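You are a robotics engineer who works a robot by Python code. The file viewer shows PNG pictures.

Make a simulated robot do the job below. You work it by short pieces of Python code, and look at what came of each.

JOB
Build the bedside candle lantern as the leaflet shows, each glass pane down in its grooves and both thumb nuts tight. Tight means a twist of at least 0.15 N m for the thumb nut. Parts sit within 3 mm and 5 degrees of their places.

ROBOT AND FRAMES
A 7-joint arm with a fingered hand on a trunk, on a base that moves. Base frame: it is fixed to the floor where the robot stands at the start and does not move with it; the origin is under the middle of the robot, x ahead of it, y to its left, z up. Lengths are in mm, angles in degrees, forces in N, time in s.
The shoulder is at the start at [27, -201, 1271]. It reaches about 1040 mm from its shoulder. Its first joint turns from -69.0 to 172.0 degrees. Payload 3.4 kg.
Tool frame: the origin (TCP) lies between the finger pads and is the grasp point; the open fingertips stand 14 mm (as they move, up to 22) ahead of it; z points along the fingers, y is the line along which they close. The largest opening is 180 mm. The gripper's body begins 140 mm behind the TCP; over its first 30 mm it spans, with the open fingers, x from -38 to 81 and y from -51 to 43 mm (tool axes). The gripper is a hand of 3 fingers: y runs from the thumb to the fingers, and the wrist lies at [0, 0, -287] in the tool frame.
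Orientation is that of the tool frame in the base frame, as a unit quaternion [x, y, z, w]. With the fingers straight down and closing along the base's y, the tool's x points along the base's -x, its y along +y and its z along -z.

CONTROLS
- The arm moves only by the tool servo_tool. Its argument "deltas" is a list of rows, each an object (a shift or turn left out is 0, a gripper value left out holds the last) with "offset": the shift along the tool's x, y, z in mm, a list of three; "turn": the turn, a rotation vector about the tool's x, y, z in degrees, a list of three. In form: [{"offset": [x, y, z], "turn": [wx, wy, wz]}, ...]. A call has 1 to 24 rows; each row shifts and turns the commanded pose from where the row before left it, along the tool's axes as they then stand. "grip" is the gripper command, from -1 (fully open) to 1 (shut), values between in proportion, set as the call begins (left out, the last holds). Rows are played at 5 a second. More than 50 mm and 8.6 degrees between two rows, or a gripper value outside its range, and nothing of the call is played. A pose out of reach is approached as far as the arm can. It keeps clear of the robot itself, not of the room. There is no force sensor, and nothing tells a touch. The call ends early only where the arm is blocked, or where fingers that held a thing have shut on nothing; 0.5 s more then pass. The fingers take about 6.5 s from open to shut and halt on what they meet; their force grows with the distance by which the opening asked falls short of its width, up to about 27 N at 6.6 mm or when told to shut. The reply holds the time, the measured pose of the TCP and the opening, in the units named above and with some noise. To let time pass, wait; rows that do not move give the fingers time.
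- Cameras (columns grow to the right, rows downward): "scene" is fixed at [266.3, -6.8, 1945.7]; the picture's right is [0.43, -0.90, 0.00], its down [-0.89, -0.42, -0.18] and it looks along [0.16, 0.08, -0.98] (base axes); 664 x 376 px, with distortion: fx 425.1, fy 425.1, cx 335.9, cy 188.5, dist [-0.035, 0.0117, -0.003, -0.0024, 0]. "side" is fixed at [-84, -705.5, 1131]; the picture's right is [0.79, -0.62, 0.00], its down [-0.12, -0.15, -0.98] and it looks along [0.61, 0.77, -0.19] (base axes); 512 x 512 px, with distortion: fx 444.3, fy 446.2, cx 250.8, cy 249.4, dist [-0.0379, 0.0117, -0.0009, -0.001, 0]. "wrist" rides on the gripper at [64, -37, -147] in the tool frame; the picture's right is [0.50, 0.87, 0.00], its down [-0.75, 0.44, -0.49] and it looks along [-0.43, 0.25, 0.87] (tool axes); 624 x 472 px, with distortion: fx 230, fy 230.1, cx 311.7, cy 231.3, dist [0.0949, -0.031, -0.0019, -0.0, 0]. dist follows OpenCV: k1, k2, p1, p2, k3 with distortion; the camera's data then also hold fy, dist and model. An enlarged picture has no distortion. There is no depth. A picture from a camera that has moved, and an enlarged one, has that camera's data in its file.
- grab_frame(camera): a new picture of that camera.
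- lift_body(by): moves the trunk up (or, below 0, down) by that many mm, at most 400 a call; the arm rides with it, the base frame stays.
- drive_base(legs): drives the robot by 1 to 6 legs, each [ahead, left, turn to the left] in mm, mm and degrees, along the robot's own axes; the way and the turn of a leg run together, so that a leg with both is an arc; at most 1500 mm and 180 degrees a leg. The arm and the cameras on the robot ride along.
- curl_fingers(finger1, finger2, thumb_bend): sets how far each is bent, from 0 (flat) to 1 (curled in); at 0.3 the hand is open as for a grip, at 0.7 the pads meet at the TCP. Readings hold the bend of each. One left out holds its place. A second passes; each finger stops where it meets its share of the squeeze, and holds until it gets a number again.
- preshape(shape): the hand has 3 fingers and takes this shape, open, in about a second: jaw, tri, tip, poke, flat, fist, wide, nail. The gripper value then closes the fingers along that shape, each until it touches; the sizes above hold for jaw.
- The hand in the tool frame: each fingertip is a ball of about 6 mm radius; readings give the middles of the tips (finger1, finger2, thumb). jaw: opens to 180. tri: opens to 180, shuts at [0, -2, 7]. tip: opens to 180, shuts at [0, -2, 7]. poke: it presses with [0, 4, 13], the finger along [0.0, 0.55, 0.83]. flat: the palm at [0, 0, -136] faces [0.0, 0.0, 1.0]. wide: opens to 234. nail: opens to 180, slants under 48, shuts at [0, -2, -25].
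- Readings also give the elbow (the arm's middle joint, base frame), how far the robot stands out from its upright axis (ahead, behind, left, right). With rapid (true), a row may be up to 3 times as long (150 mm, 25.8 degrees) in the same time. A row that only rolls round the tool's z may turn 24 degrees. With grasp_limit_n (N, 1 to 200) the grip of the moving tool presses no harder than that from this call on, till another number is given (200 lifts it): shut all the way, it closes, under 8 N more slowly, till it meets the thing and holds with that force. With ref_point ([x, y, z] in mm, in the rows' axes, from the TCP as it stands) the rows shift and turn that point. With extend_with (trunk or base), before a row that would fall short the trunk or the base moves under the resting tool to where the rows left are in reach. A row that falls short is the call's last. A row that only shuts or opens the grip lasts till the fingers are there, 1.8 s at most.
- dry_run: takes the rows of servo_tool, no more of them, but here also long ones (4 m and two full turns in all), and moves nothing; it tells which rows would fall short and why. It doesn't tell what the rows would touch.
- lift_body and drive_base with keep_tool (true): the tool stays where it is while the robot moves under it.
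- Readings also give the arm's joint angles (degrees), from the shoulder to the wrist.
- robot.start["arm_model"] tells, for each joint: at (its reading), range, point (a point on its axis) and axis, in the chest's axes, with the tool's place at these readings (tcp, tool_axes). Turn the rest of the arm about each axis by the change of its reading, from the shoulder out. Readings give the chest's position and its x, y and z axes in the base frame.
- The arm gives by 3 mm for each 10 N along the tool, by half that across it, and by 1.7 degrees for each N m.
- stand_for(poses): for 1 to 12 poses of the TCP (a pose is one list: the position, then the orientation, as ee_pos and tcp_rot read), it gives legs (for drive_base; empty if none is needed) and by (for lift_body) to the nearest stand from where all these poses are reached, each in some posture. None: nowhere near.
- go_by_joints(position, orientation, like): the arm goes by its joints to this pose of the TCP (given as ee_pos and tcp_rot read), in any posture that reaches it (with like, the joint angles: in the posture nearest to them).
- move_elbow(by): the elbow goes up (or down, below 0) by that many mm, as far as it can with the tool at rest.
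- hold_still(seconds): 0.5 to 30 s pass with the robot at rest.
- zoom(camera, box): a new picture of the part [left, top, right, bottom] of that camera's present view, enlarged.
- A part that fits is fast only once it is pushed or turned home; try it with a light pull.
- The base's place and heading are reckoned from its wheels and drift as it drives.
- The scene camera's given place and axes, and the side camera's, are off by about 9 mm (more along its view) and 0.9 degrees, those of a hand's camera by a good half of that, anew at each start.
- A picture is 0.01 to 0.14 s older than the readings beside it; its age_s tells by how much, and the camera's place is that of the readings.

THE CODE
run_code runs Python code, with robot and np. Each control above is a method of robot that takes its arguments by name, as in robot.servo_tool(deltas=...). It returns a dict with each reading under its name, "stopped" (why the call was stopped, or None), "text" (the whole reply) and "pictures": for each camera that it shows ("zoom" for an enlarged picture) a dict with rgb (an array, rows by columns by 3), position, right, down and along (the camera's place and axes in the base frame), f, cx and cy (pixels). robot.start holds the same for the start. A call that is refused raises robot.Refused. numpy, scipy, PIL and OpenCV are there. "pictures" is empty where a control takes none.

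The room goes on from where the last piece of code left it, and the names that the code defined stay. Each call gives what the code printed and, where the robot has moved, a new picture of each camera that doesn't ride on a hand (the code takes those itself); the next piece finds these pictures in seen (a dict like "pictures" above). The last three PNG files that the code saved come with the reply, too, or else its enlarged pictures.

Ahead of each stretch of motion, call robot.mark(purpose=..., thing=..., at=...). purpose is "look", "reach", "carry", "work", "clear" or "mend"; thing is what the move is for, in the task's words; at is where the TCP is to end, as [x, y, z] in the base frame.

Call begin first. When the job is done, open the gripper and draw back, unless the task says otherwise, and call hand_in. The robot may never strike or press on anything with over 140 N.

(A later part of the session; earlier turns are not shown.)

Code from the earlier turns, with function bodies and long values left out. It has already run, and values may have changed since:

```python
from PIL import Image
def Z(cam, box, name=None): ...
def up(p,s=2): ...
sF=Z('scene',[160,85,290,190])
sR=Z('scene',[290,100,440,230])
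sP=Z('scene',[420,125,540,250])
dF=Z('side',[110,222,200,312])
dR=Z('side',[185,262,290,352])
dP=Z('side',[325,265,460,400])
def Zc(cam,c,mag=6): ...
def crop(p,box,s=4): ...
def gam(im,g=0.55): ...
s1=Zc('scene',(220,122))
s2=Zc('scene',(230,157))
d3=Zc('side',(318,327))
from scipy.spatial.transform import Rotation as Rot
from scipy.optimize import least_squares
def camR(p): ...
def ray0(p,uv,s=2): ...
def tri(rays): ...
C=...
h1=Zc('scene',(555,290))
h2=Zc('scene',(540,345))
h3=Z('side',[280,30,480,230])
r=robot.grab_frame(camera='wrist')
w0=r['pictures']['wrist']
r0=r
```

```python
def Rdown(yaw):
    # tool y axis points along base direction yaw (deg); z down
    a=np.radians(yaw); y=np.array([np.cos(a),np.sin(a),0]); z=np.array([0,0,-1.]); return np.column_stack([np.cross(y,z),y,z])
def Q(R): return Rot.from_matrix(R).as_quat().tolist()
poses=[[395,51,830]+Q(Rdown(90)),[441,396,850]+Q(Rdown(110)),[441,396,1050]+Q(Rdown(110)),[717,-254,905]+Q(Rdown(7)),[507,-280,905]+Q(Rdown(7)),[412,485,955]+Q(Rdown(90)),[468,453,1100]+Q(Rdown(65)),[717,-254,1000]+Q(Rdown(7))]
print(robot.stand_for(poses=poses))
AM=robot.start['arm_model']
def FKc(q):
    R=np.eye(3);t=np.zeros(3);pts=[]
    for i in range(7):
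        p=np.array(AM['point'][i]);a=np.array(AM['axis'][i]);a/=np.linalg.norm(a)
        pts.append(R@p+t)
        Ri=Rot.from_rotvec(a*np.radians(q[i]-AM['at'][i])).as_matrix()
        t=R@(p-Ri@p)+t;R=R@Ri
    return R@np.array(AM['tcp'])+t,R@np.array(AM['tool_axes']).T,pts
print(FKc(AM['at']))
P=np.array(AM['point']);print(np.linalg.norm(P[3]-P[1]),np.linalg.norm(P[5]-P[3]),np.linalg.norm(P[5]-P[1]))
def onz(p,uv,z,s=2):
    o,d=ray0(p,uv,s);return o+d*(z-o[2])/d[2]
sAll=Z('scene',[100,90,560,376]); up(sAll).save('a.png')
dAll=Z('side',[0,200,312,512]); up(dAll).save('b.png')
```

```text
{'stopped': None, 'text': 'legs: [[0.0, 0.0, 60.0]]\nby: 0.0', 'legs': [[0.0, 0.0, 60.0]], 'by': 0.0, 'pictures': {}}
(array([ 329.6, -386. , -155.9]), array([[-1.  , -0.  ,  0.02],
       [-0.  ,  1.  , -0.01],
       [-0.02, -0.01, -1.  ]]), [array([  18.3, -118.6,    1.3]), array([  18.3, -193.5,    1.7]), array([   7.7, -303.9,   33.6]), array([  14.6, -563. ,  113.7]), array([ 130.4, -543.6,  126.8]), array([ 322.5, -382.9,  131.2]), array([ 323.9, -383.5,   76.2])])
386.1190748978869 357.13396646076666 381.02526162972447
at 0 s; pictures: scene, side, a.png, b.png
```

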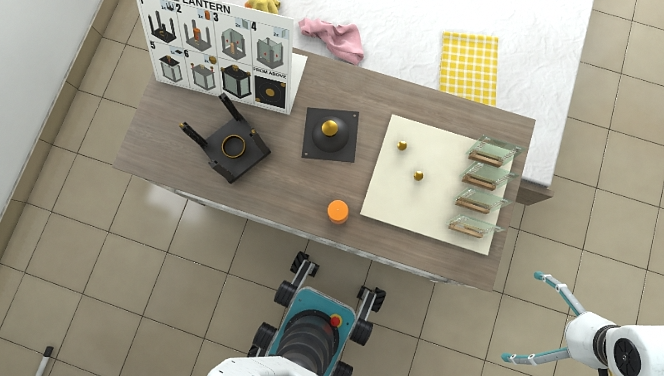

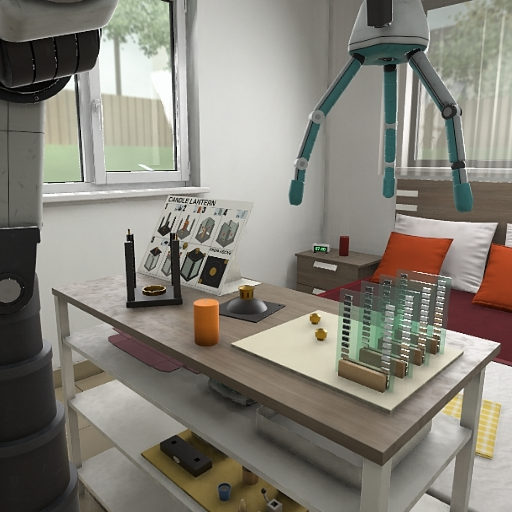

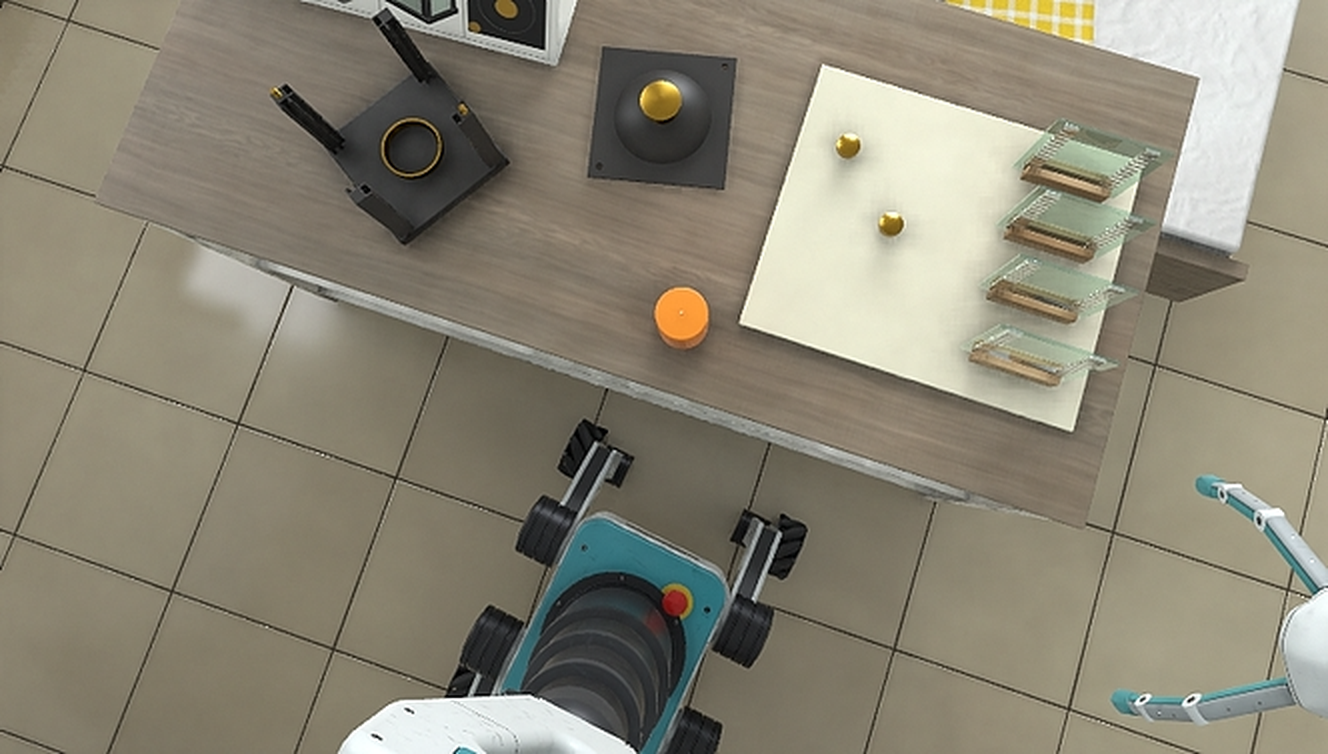

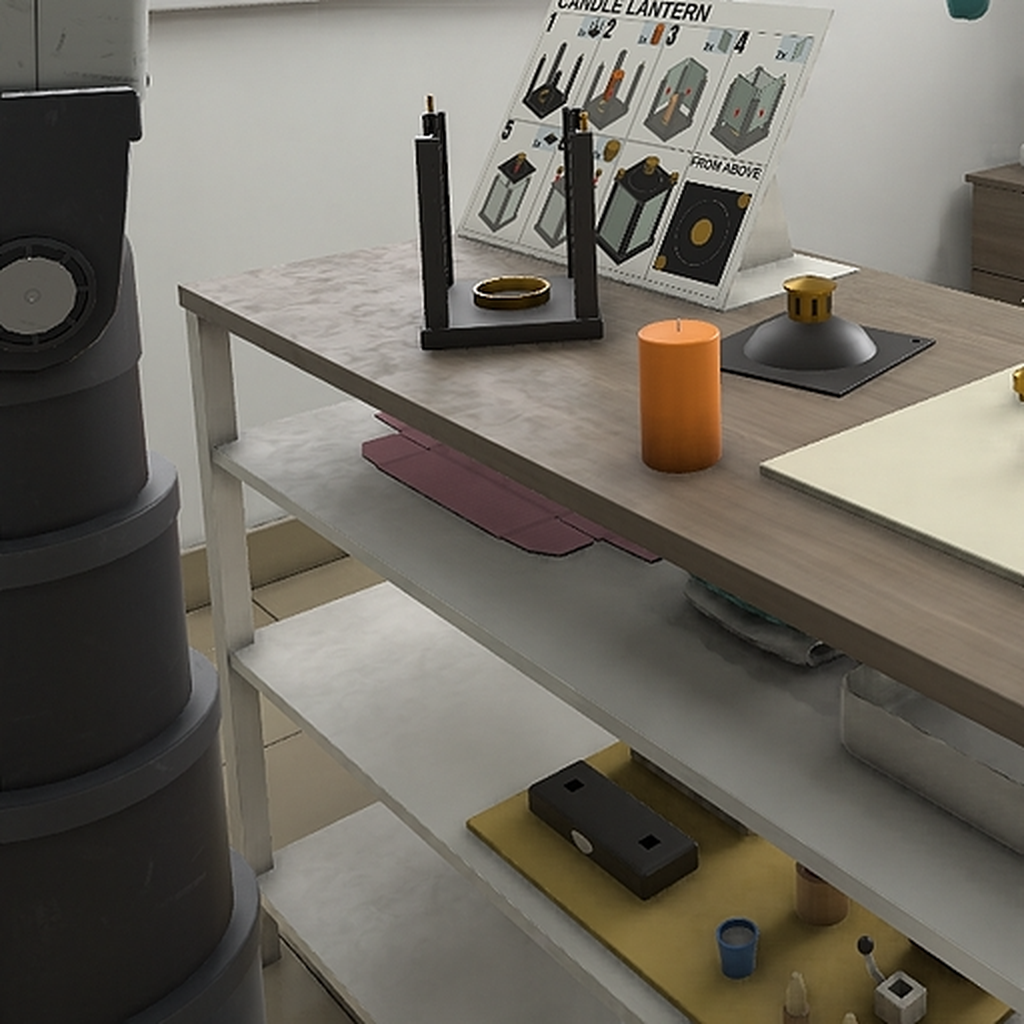

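```python
for uv in [(806,527),(585,421),(785,514),(560,468),(600,430),(450,690)]:
    X=onz(sAll,uv,40);print(uv,X,np.hypot(*X[:2]))
print('base top',onz(sAll,(665,540),250))
a=onz(sAll,(96,203),758);b=onz(sAll,(1086,527),758);print(a,b)
n=np.array([a[1]-b[1],b[0]-a[0]]);n/=np.linalg.norm(n);print(n,n@a[:2])
# lowest shelf height at the left leg
o,d=ray0(dAll,(260,880));t=(np.linalg.norm(a[:2]-o[:2])-40)/np.linalg.norm(d[:2]);print(o+d*t)
w0a=Zc('wrist',(420,290),4);w0b=Zc('wrist',(315,275),3.2)
up(w0a).save('a.png');up(w0b).save('b.png')
print({k:(v if k!='rgb' else v.shape) for k,v in w0a.items()}, w0a['right'].tolist(), w0b['right'].tolist(), w0b['position'])
print(robot.start['ee_pos'],robot.start['tcp_rot'], r0.keys())
```

```text
(806, 527) [ 254.73 -252.42   40.  ] 358.61030655168275
(585, 421) [254.83 162.34  40.  ] 302.14210664839703
(785, 514) [ 259.13 -211.63   40.  ] 334.5708989142301
(560, 468) [165.61 166.02  40.  ] 234.5008398612091
(600, 430) [252.07 132.4   40.  ] 284.7290638017414
(450, 690) [-232.61  170.69   40.  ] 288.51665701820576
base top [148.78 -42.13 250.  ]
[243.01 693.57 758.  ] [ 384.43 -425.99  758.  ]
[0.99 0.13] 328.01054920725505
[257.91 648.79 144.76]
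{'position': array([ 269.8, -436.3, 1250.4]), 'right': array([-0.5 ,  0.87,  0.  ]), 'down': array([0.75, 0.44, 0.49]), 'along': array([ 0.42,  0.25, -0.87]), 'f': 937.0, 'cx': -111.4, 'cy': 1.3, 'age_s': 0.12, 'rgb': (471, 624, 3)} [-0.5014, 0.8652, 0.0009] [-0.5014, 0.8652, 0.0009] [ 269.8 -436.3 1250.4]
[335.7, -398.3, 1102.6] [0.0, 1.0, 0.001, 0.001] dict_keys(['stopped', 'text', 'taken', 'pictures'])
at 0 s; pictures: a.png, b.png
```

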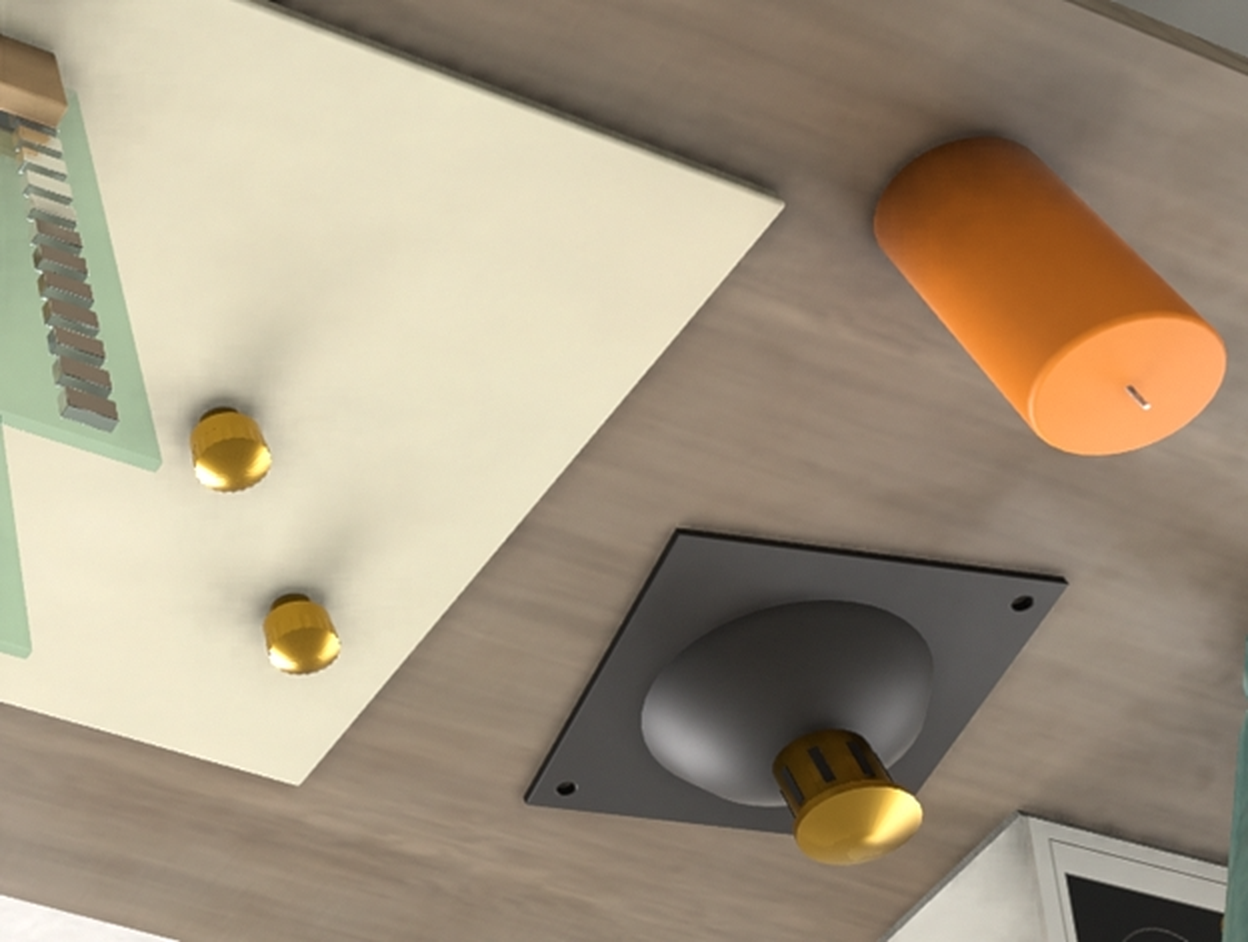

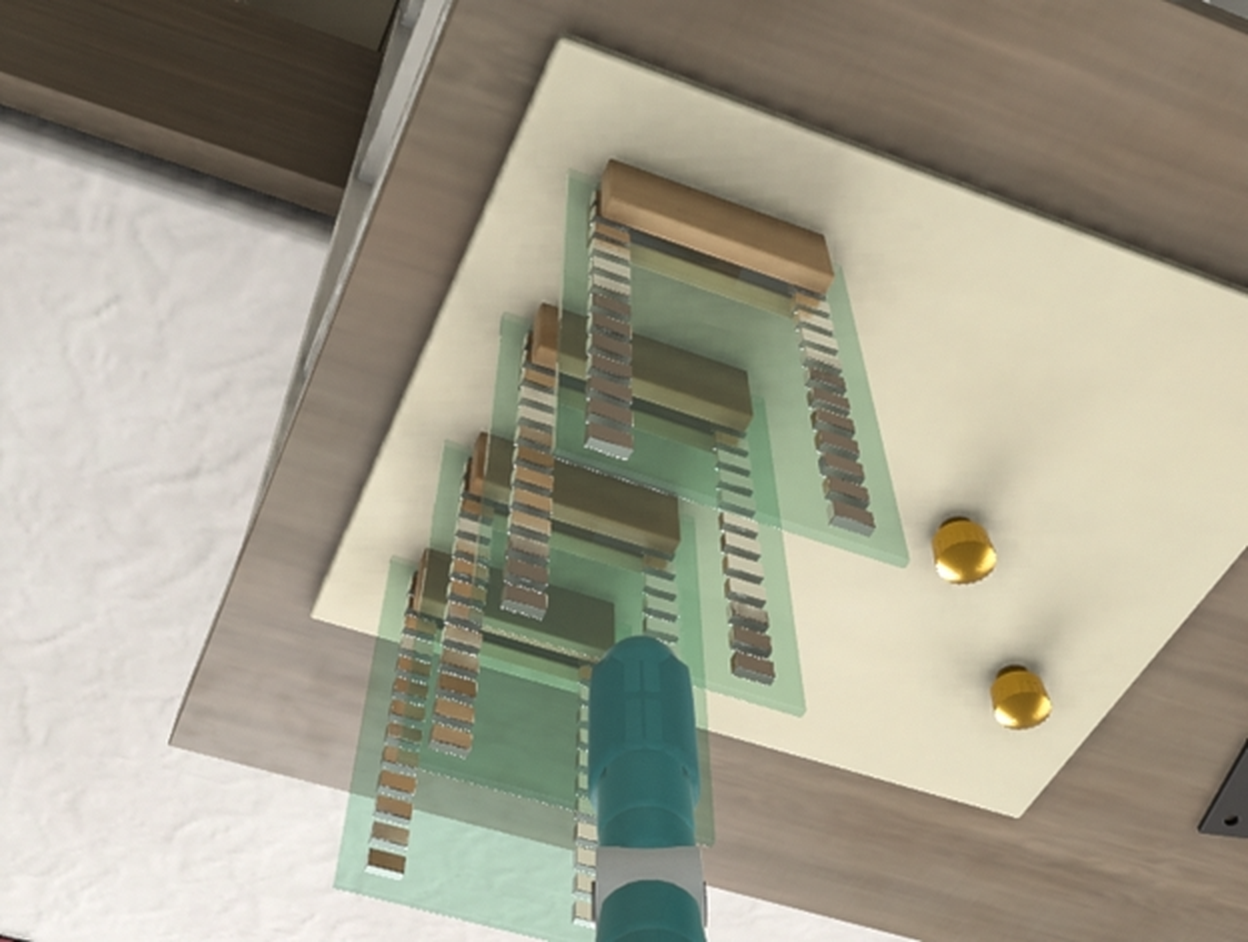

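```python
dM=Z('side',[370,320,510,460]); up(dM).save('a.png')
sM=Z('scene',[400,215,550,300]); up(sM).save('b.png')
w0c=Zc('wrist',(340,170),3.2); up(w0c).save('c.png')
```

```text
at 0 s; pictures: a.png, b.png, c.png
```

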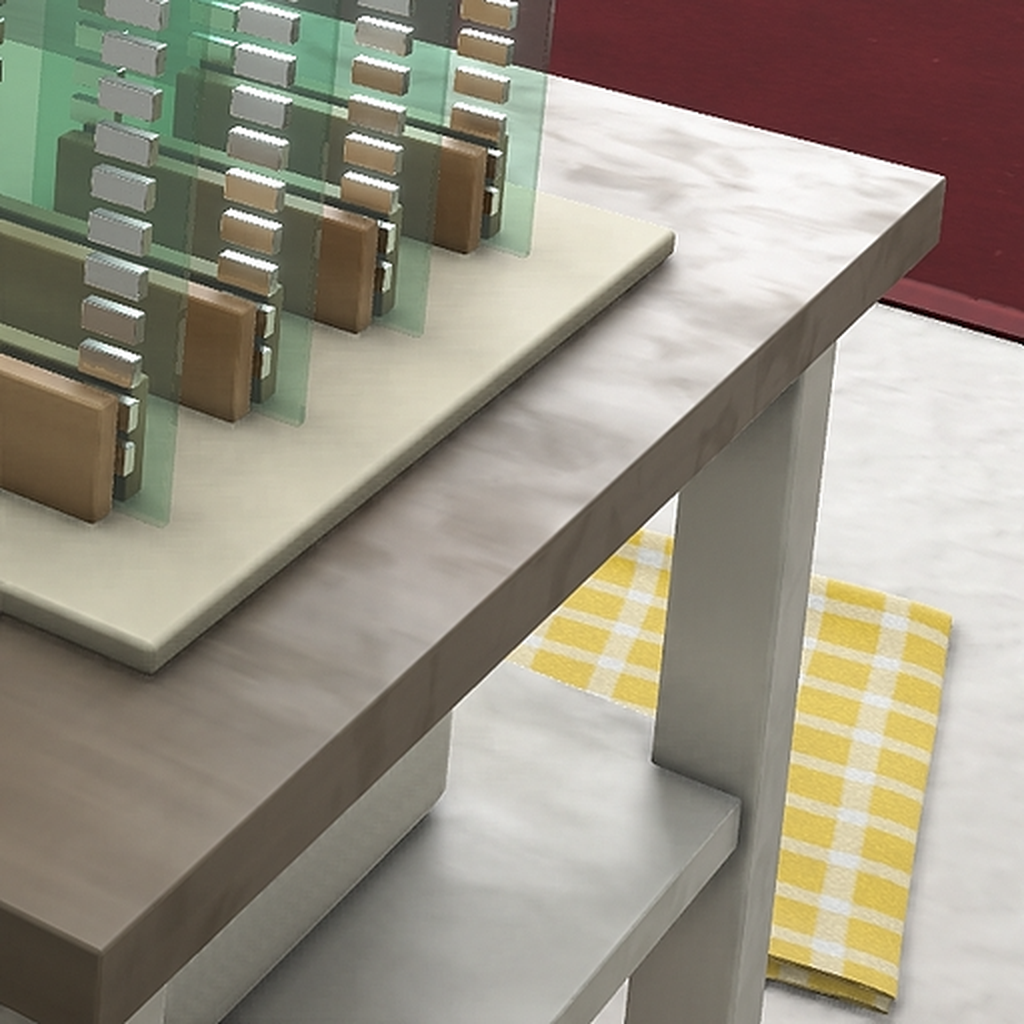

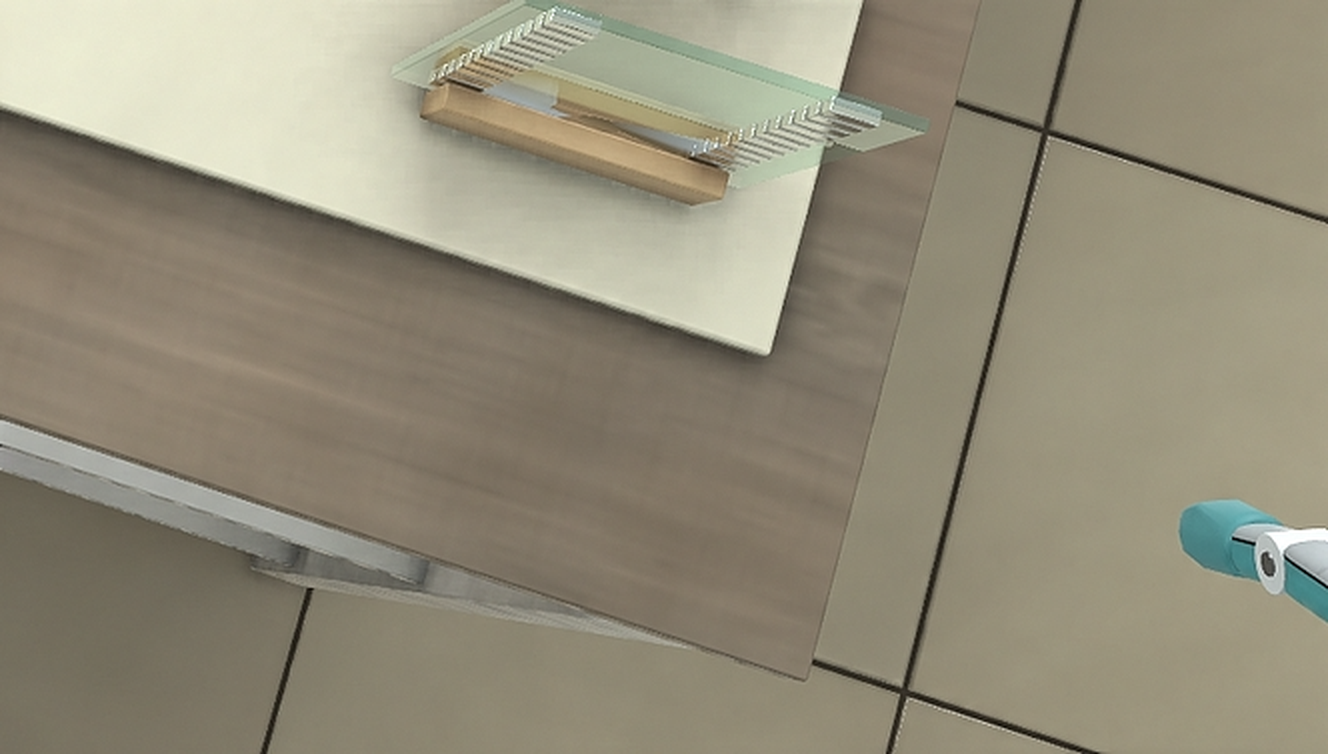

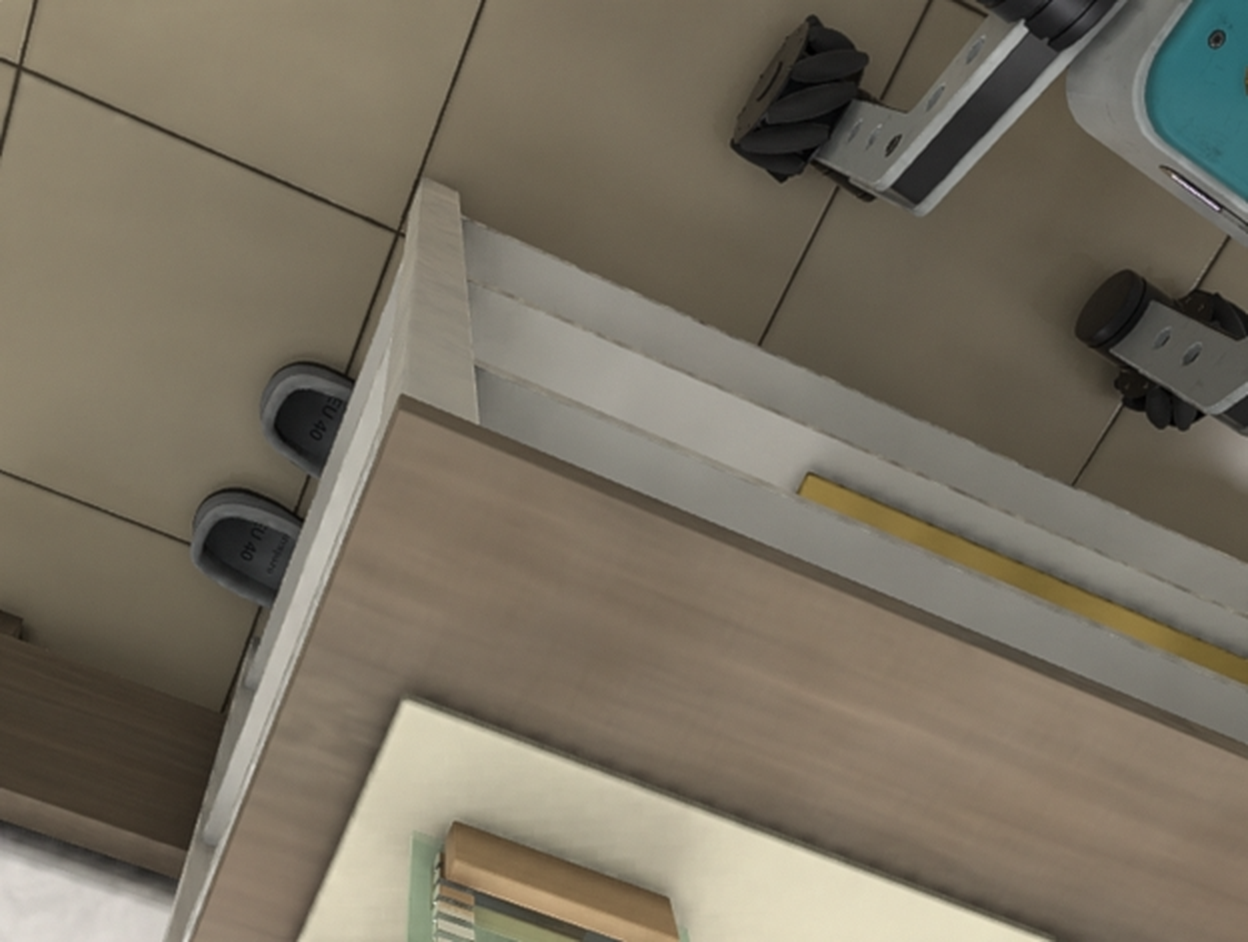

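```python
def kind(p):
    if 'cam' in p: return p['cam']
    pos=np.array(p['position'])
    if np.allclose(pos,[266.3,-6.8,1945.7],atol=.2): return 'scene'
    if np.allclose(pos,[-84,-705.5,1131],atol=.2): return 'side'
    return 'wrist'
for p in [sF,sR,sP,sAll,sM,s1,s2,h1,h2,dF,dR,dP,d3,dAll,dM,h3,w0a,w0b,w0c]:
    p['cam']=kind(p); p['view']='v0'
CAL={'scene':np.zeros(6),'side':np.zeros(6),'wrist':np.zeros(6)}
def pose(p,cal=None):
    cal=cal or CAL
    if '_R' not in p: p['_R']=camR(p)
    R=p['_R'];o=np.array(p['position'],float);c=cal[p['cam']]
    o=o+R.T@c[:3];R=Rot.from_rotvec(np.radians(c[3:6])).as_matrix()@R
    return o,R
def proj(p,X,s=2,cal=None):
    o,R=pose(p,cal);Y=(np.asarray(X,float)-o)@R.T
    uv=np.stack([Y[...,0]/Y[...,2]*p['f']+p['cx'],Y[...,1]/Y[...,2]*p['f']+p['cy']],-1)
    return (uv+.5)*s-.5
def ray(p,uv,s=2,cal=None):
    o,R=pose(p,cal);u=(uv[0]+.5)/s-.5; v=(uv[1]+.5)/s-.5
    d=R.T@np.array([(u-p['cx'])/p['f'],(v-p['cy'])/p['f'],1]); return o,d/np.linalg.norm(d)
def onz(p,uv,z,s=2):
    o,d=ray(p,uv,s);return o+d*(z-o[2])/d[2]
OBS={'studA':[(sF,(343,282)),(dF,(215,79)),(s1,(186,404))],'studB':[(sF,(864,328)),(dF,(757,140)),(s1,(1057,481))],'postC':[(sF,(574,597)),(dF,(163,235)),(s2,(450,511))],
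'ring':[(sF,(726,440)),(dF,(502,752))],'wick':[(sR,(505,636)),(dR,(204,429)),(w0a,(1148,406))],'roof1':[(sR,(601,360)),(dR,(692,657)),(w0a,(679,533))],'roof2':[(sR,(628,69)),(dR,(980,490)),(w0a,(527,803))],
'roof3':[(sR,(296,333)),(w0a,(1068,582))],'hole1':[(sR,(602,89)),(dR,(920,496)),(w0a,(566,789))],'hole2':[(sR,(321,311)),(w0a,(1022,603))],
'mat1':[(sR,(635,660)),(dR,(450,868)),(w0a,(784,206))],'mat2':[(sR,(820,84)),(d3,(514,307)),(w0a,(299,785))],'mat3':[(sM,(769,354)),(dM,(153,650)),(w0b,(563,39))],'mat4':[(dM,(675,232)),(w0b,(311,617))],
'tabNR':[(sM,(807,680)),(dM,(103,951)),(w0c,(398,408))],'tabFR':[(sAll,(1199,77)),(dM,(945,178)),(w0b,(170,744))],'tabNL':[(sAll,(96,203)),(dAll,(178,285))],
'legNR':[(sM,(250,570)),(w0c,(459,191))]}
SAMEZ=[['studA','studB'],['roof1','roof2','roof3','hole1','hole2'],['mat1','mat2','mat3','mat4'],['tabNR','tabFR','tabNL']]
R0=Rot.from_quat(robot.start['tcp_rot']).as_matrix();T0=np.array(robot.start['ee_pos']);tips0=np.array(robot.start['fingertips'])@R0.T+T0
names=list(OBS)
def unpack(x):
    return {'scene':x[:6],'side':x[6:12],'wrist':x[12:18]},dict(zip(names,x[18:].reshape(-1,3)))
def res(x):
    cal,P=unpack(x);r=[]
    for k in names:
        for p,uv in OBS[k]: r+=list((proj(p,P[k],2,cal)-uv)/1.5)
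    for g in SAMEZ:
        z=np.array([P[k][2] for k in g]);r+=list((z-z.mean())/.2)
    r.append(P['legNR'][2]/2)
    for p,uv,i in [(h3,(82,870),0),(h3,(546,838),1),(h3,(928,898),2),(h1,(425,195),1),(h2,(228,492),0)]:
        r+=list((proj(p,tips0[i],2,cal)-uv)/8)
    for k,sp,sr in [('scene',6,.6),('side',6,.6),('wrist',3.5,.35)]:
        r+=list(cal[k][:3]/[sp,sp,sp*1.6])+list(cal[k][3:]/sr)
    return np.array(r)
x0=np.r_[np.zeros(18),np.concatenate([tri([ray(p,uv) for p,uv in OBS[k]])[0] for k in names])]
so=least_squares(res,x0);cal,PT=unpack(so.x);CAL.update(cal);print(cal,so.cost,len(so.fun)-len(x0))
for k in names: print(k,PT[k],[np.round(proj(p,PT[k])-uv,1).tolist() for p,uv in OBS[k]])
print(np.sqrt(np.diag(np.linalg.inv(so.jac.T@so.jac)))[:24])
print(proj(h3,tips0),proj(h1,tips0[1]),proj(h2,tips0[0]))
for uv in [(806,527),(585,421)]:
    X=onz(sAll,uv,40);print(uv,X,np.hypot(*X[:2]))
a=PT['tabNL'];b=PT['tabNR'];n=np.array([a[1]-b[1],b[0]-a[0]]);n/=np.linalg.norm(n);print(n,n@a[:2])
```

```text
{'scene': array([ 5.34, -1.92,  7.11, -0.29,  1.41,  0.23]), 'side': array([ 0.82, -5.51, -1.18,  0.13,  0.54,  0.19]), 'wrist': array([-6.8 , -0.22,  1.19,  0.56,  0.06, -0.34])} 18.039681638398598 67
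studA [408.94 508.85 947.42] [[0.1, -0.0], [-0.4, -0.5], [0.2, -0.2]]
studB [471.24 337.86 947.49] [[-0.2, -0.0], [-0.1, 0.5], [0.2, -0.1]]
postC [346.41 389.35 931.16] [[-1.2, 0.1], [0.4, 0.0], [0.4, 0.2]]
ring [439.78 423.05 784.45] [[0.3, -0.2], [-0.2, 0.0]]
wick [395.67  72.92 850.67] [[-0.3, 0.2], [-0.4, -0.4], [-0.7, -0.0]]
roof1 [551.07  96.45 756.07] [[0.4, 0.9], [0.2, -0.8], [0.3, 0.4]]
roof2 [694.66 149.25 756.21] [[-0.0, -0.3], [-0.4, 2.0], [-0.3, 1.2]]
roof3 [498.59 239.79 756.12] [[-0.1, 0.6], [-0.1, 0.6]]
hole1 [679.38 156.74 756.14] [[-0.3, -0.3], [0.5, 0.0], [0.5, -0.5]]
hole2 [514.52 233.5  756.12] [[0.4, -0.1], [0.3, 0.0]]
mat1 [422.72  18.47 759.88] [[-0.7, -0.3], [0.5, -1.0], [0.0, -1.4]]
mat2 [727.28  58.03 759.96] [[-0.1, -0.4], [-0.1, 0.8], [0.0, 0.2]]
mat3 [ 469.51 -345.68  759.91] [[-1.2, -0.1], [-0.1, -0.5], [-1.7, -0.8]]
mat4 [ 774.65 -305.95  759.9 ] [[0.4, -0.5], [0.5, -0.4]]
tabNR [ 382.86 -396.04  753.03] [[0.1, 0.0], [0.3, 0.9], [1.0, 0.9]]
tabFR [ 894.54 -328.65  752.92] [[0.8, 1.5], [-0.1, -0.8], [-0.1, 0.3]]
tabNL [235.13 726.72 752.96] [[0.1, 0.3], [0.1, -0.9]]
legNR [ 381.67 -365.61    0.02] [[0.2, -0.3], [0.3, -0.4]]
[2.9  2.78 4.2  0.12 0.13 0.22 2.22 1.16 2.64 0.07 0.22 0.08 1.23 1.31 1.46 0.12 0.15 0.2  3.52 4.37 1.46 2.95 3.57 1.44]
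[[ 82.35 870.94]
 [541.76 838.18]
 [920.37 903.17]] [429.53 191.  ] [240.37 492.23]
(806, 527) [ 251.6  -210.05   40.  ] 327.7570934609512
(585, 421) [248.18 203.1   40.  ] 320.6884018033017
[0.99 0.13] 327.92317816081373
at 0 s; pictures: none, as the robot has not moved
```

```python
robot.mark(purpose='reach',thing='candle',at=[396,73,828])
r=robot.drive_base(legs=[[0,80,45]]);print(r['text']);LAST=r
```

```text
time: 2.7
ee_pos: [490.5, 40.8, 1102.0]
tcp_rot: [-0.397, 0.918, 0.001, -0.002]
grip_width: 179.9
shape: jaw
bend: [0.3, 0.3, 0.3]
fingertips: [[82.8, 47.3, 7.1], [-83.0, 48.1, 7.3], [0.3, -96.1, 7.5]]
joint angles: [19.1, 106.5, -9.4, 118.1, -72.1, 90.5, 114.3]
elbow: [404.3, -304.7, 1377.6]
trunk travel left (down, up): [-378.0, 165.0]
robot x, y, heading: [-27.0, 71.1, 46.9]
stands out: [428.0, 291.0, 270.0, 658.0]
chest position: [-19.9, 71.3, 1270.7]
chest axes: [[0.6849, 0.7283, -0.0242], [-0.7284, 0.6852, 0.0057], [0.0207, 0.0137, 0.9997]]
at 3 s; pictures: scene, side
```

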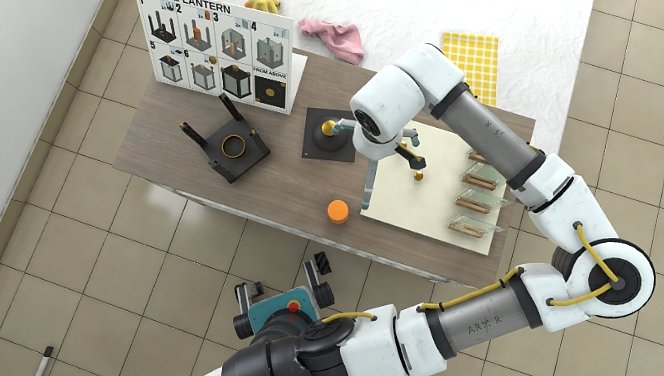

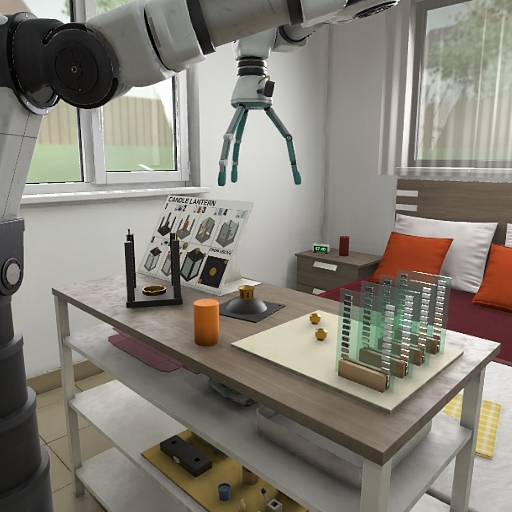

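```python
VIEW=['v1']
def Z(cam, box, name=None):
    p = robot.zoom(camera=cam, box=[float(b) for b in box])['pictures']['zoom']; p['cam']=cam;p['view']=VIEW[0]
    return p
def G(cam):
    p=robot.grab_frame(camera=cam)['pictures'][cam]; p['cam']=cam;p['view']=VIEW[0];return p
def projd(p,X):
    o,R=pose(p);Y=R@(np.asarray(X,float)-o);x,y=Y[0]/Y[2],Y[1]/Y[2];k1,k2,p1_,p2_,k3=p['dist'];r2=x*x+y*y;c=1+k1*r2+k2*r2*r2
    return np.array([(x*c+2*p1_*x*y+p2_*(r2+2*x*x))*p['f']+p['cx'],(y*c+p1_*(r2+2*y*y)+2*p2_*x*y)*p['fy']+p['cy']])
FULL={'scene':G('scene'),'side':G('side')}
def ZX(cam,X,mag=6):
    p=G('wrist') if cam=='wrist' else FULL[cam]
    return Zc(cam,projd(p,X),mag)
w1=G('wrist');up(w1).save('a.png')
for i in range(3):
    p=G('wrist');print(p['position'],p['right'].tolist(),p['along'].tolist())
h4=ZX('side',[490,41,1160],4.5);up(h4).save('b.png')
```

```text
[ 472.7  -31.  1249.8] [-0.9736, 0.2286, 0.0035] [0.1097, 0.4804, -0.8702]
[ 472.7  -31.  1249.8] [-0.9736, 0.2286, 0.0035] [0.1097, 0.4804, -0.8702]
[ 472.7  -31.  1249.8] [-0.9736, 0.2286, 0.0035] [0.1097, 0.4804, -0.8702]
at 3 s; pictures: a.png, b.png
```

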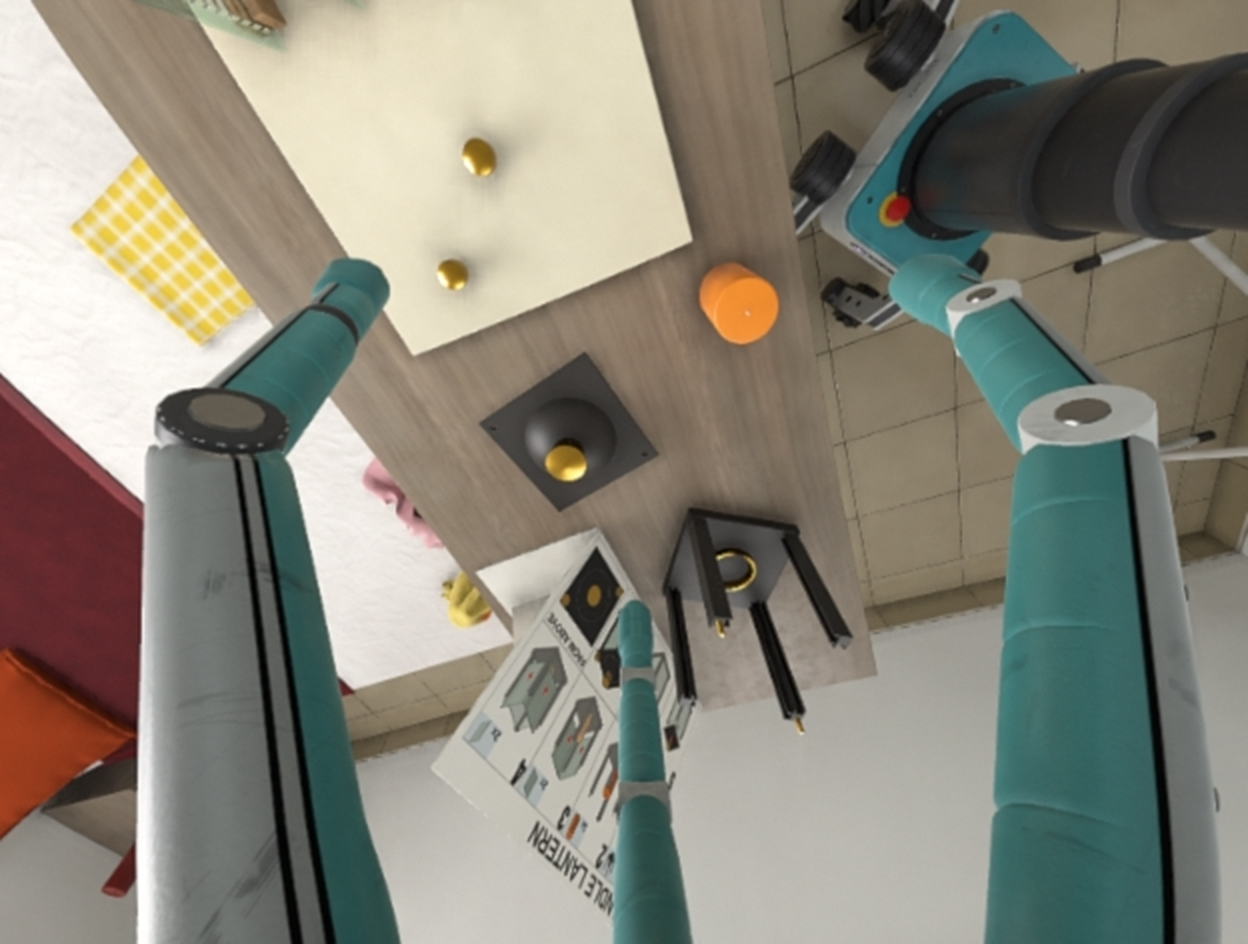

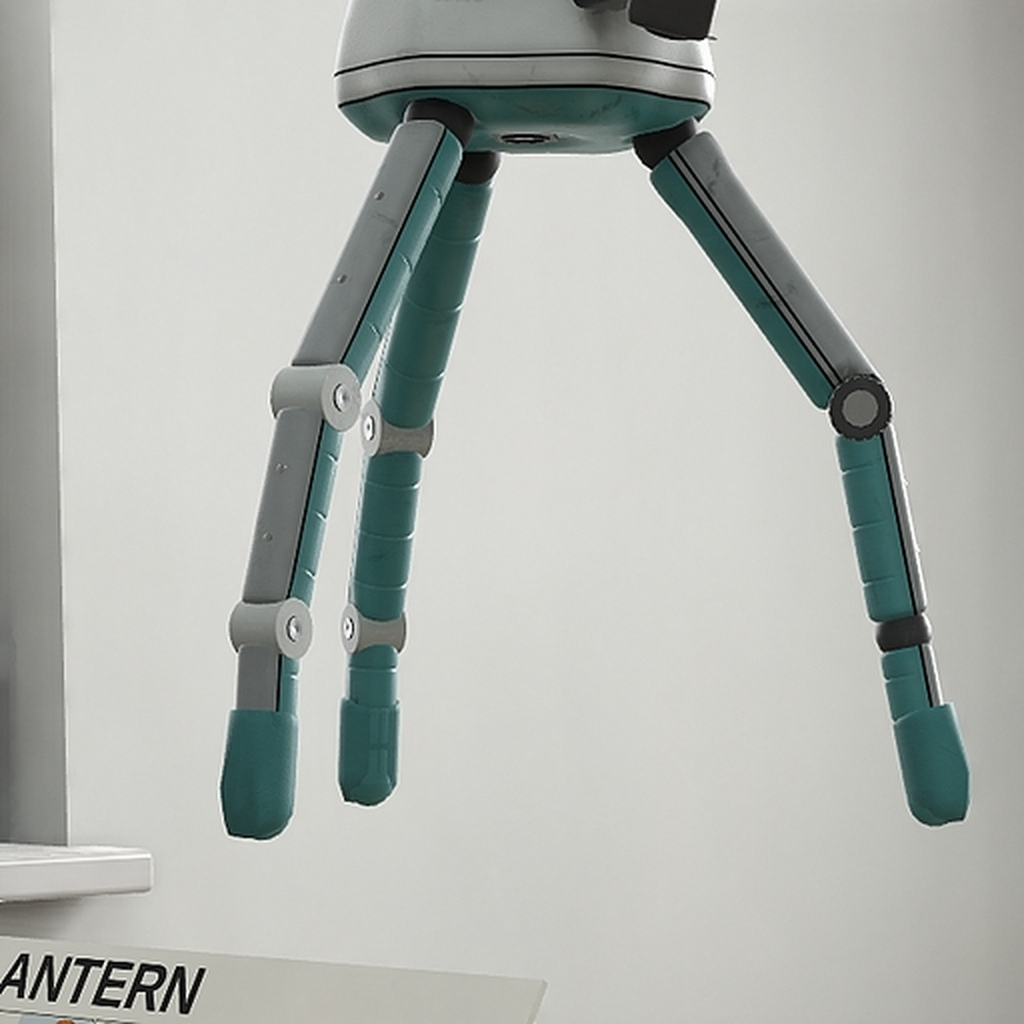

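```python
w1a=Zc('wrist',(260,205),4.5);w1b=Zc('wrist',(360,145),6);w1c=Zc('wrist',(385,312),3.8)
up(w1a).save('a.png');up(w1b).save('b.png');gam(up(w1c),.7).save('c.png')
for k in ['roof1','roof2','roof3','hole1','hole2','mat2']: print(k,proj(w1a,PT[k]))
for k in ['wick','mat1']: print(k,proj(w1b,PT[k]))
for k in ['studA','studB','postC','tabNL']: print(k,proj(w1c,PT[k]))
```

```text
roof1 [903.8  184.76]
roof2 [424.22 511.99]
roof3 [1239.13  653.  ]
hole1 [490.8  524.78]
hole2 [1176.16  645.35]
mat2 [141.54 207.03]
wick [801.21 566.05]
mat1 [454.68 135.93]
studA [744.62 862.9 ]
studB [451.6  504.27]
postC [944.64 505.79]
tabNL [1031.28  647.31]
at 3 s; pictures: a.png, b.png, c.png
```

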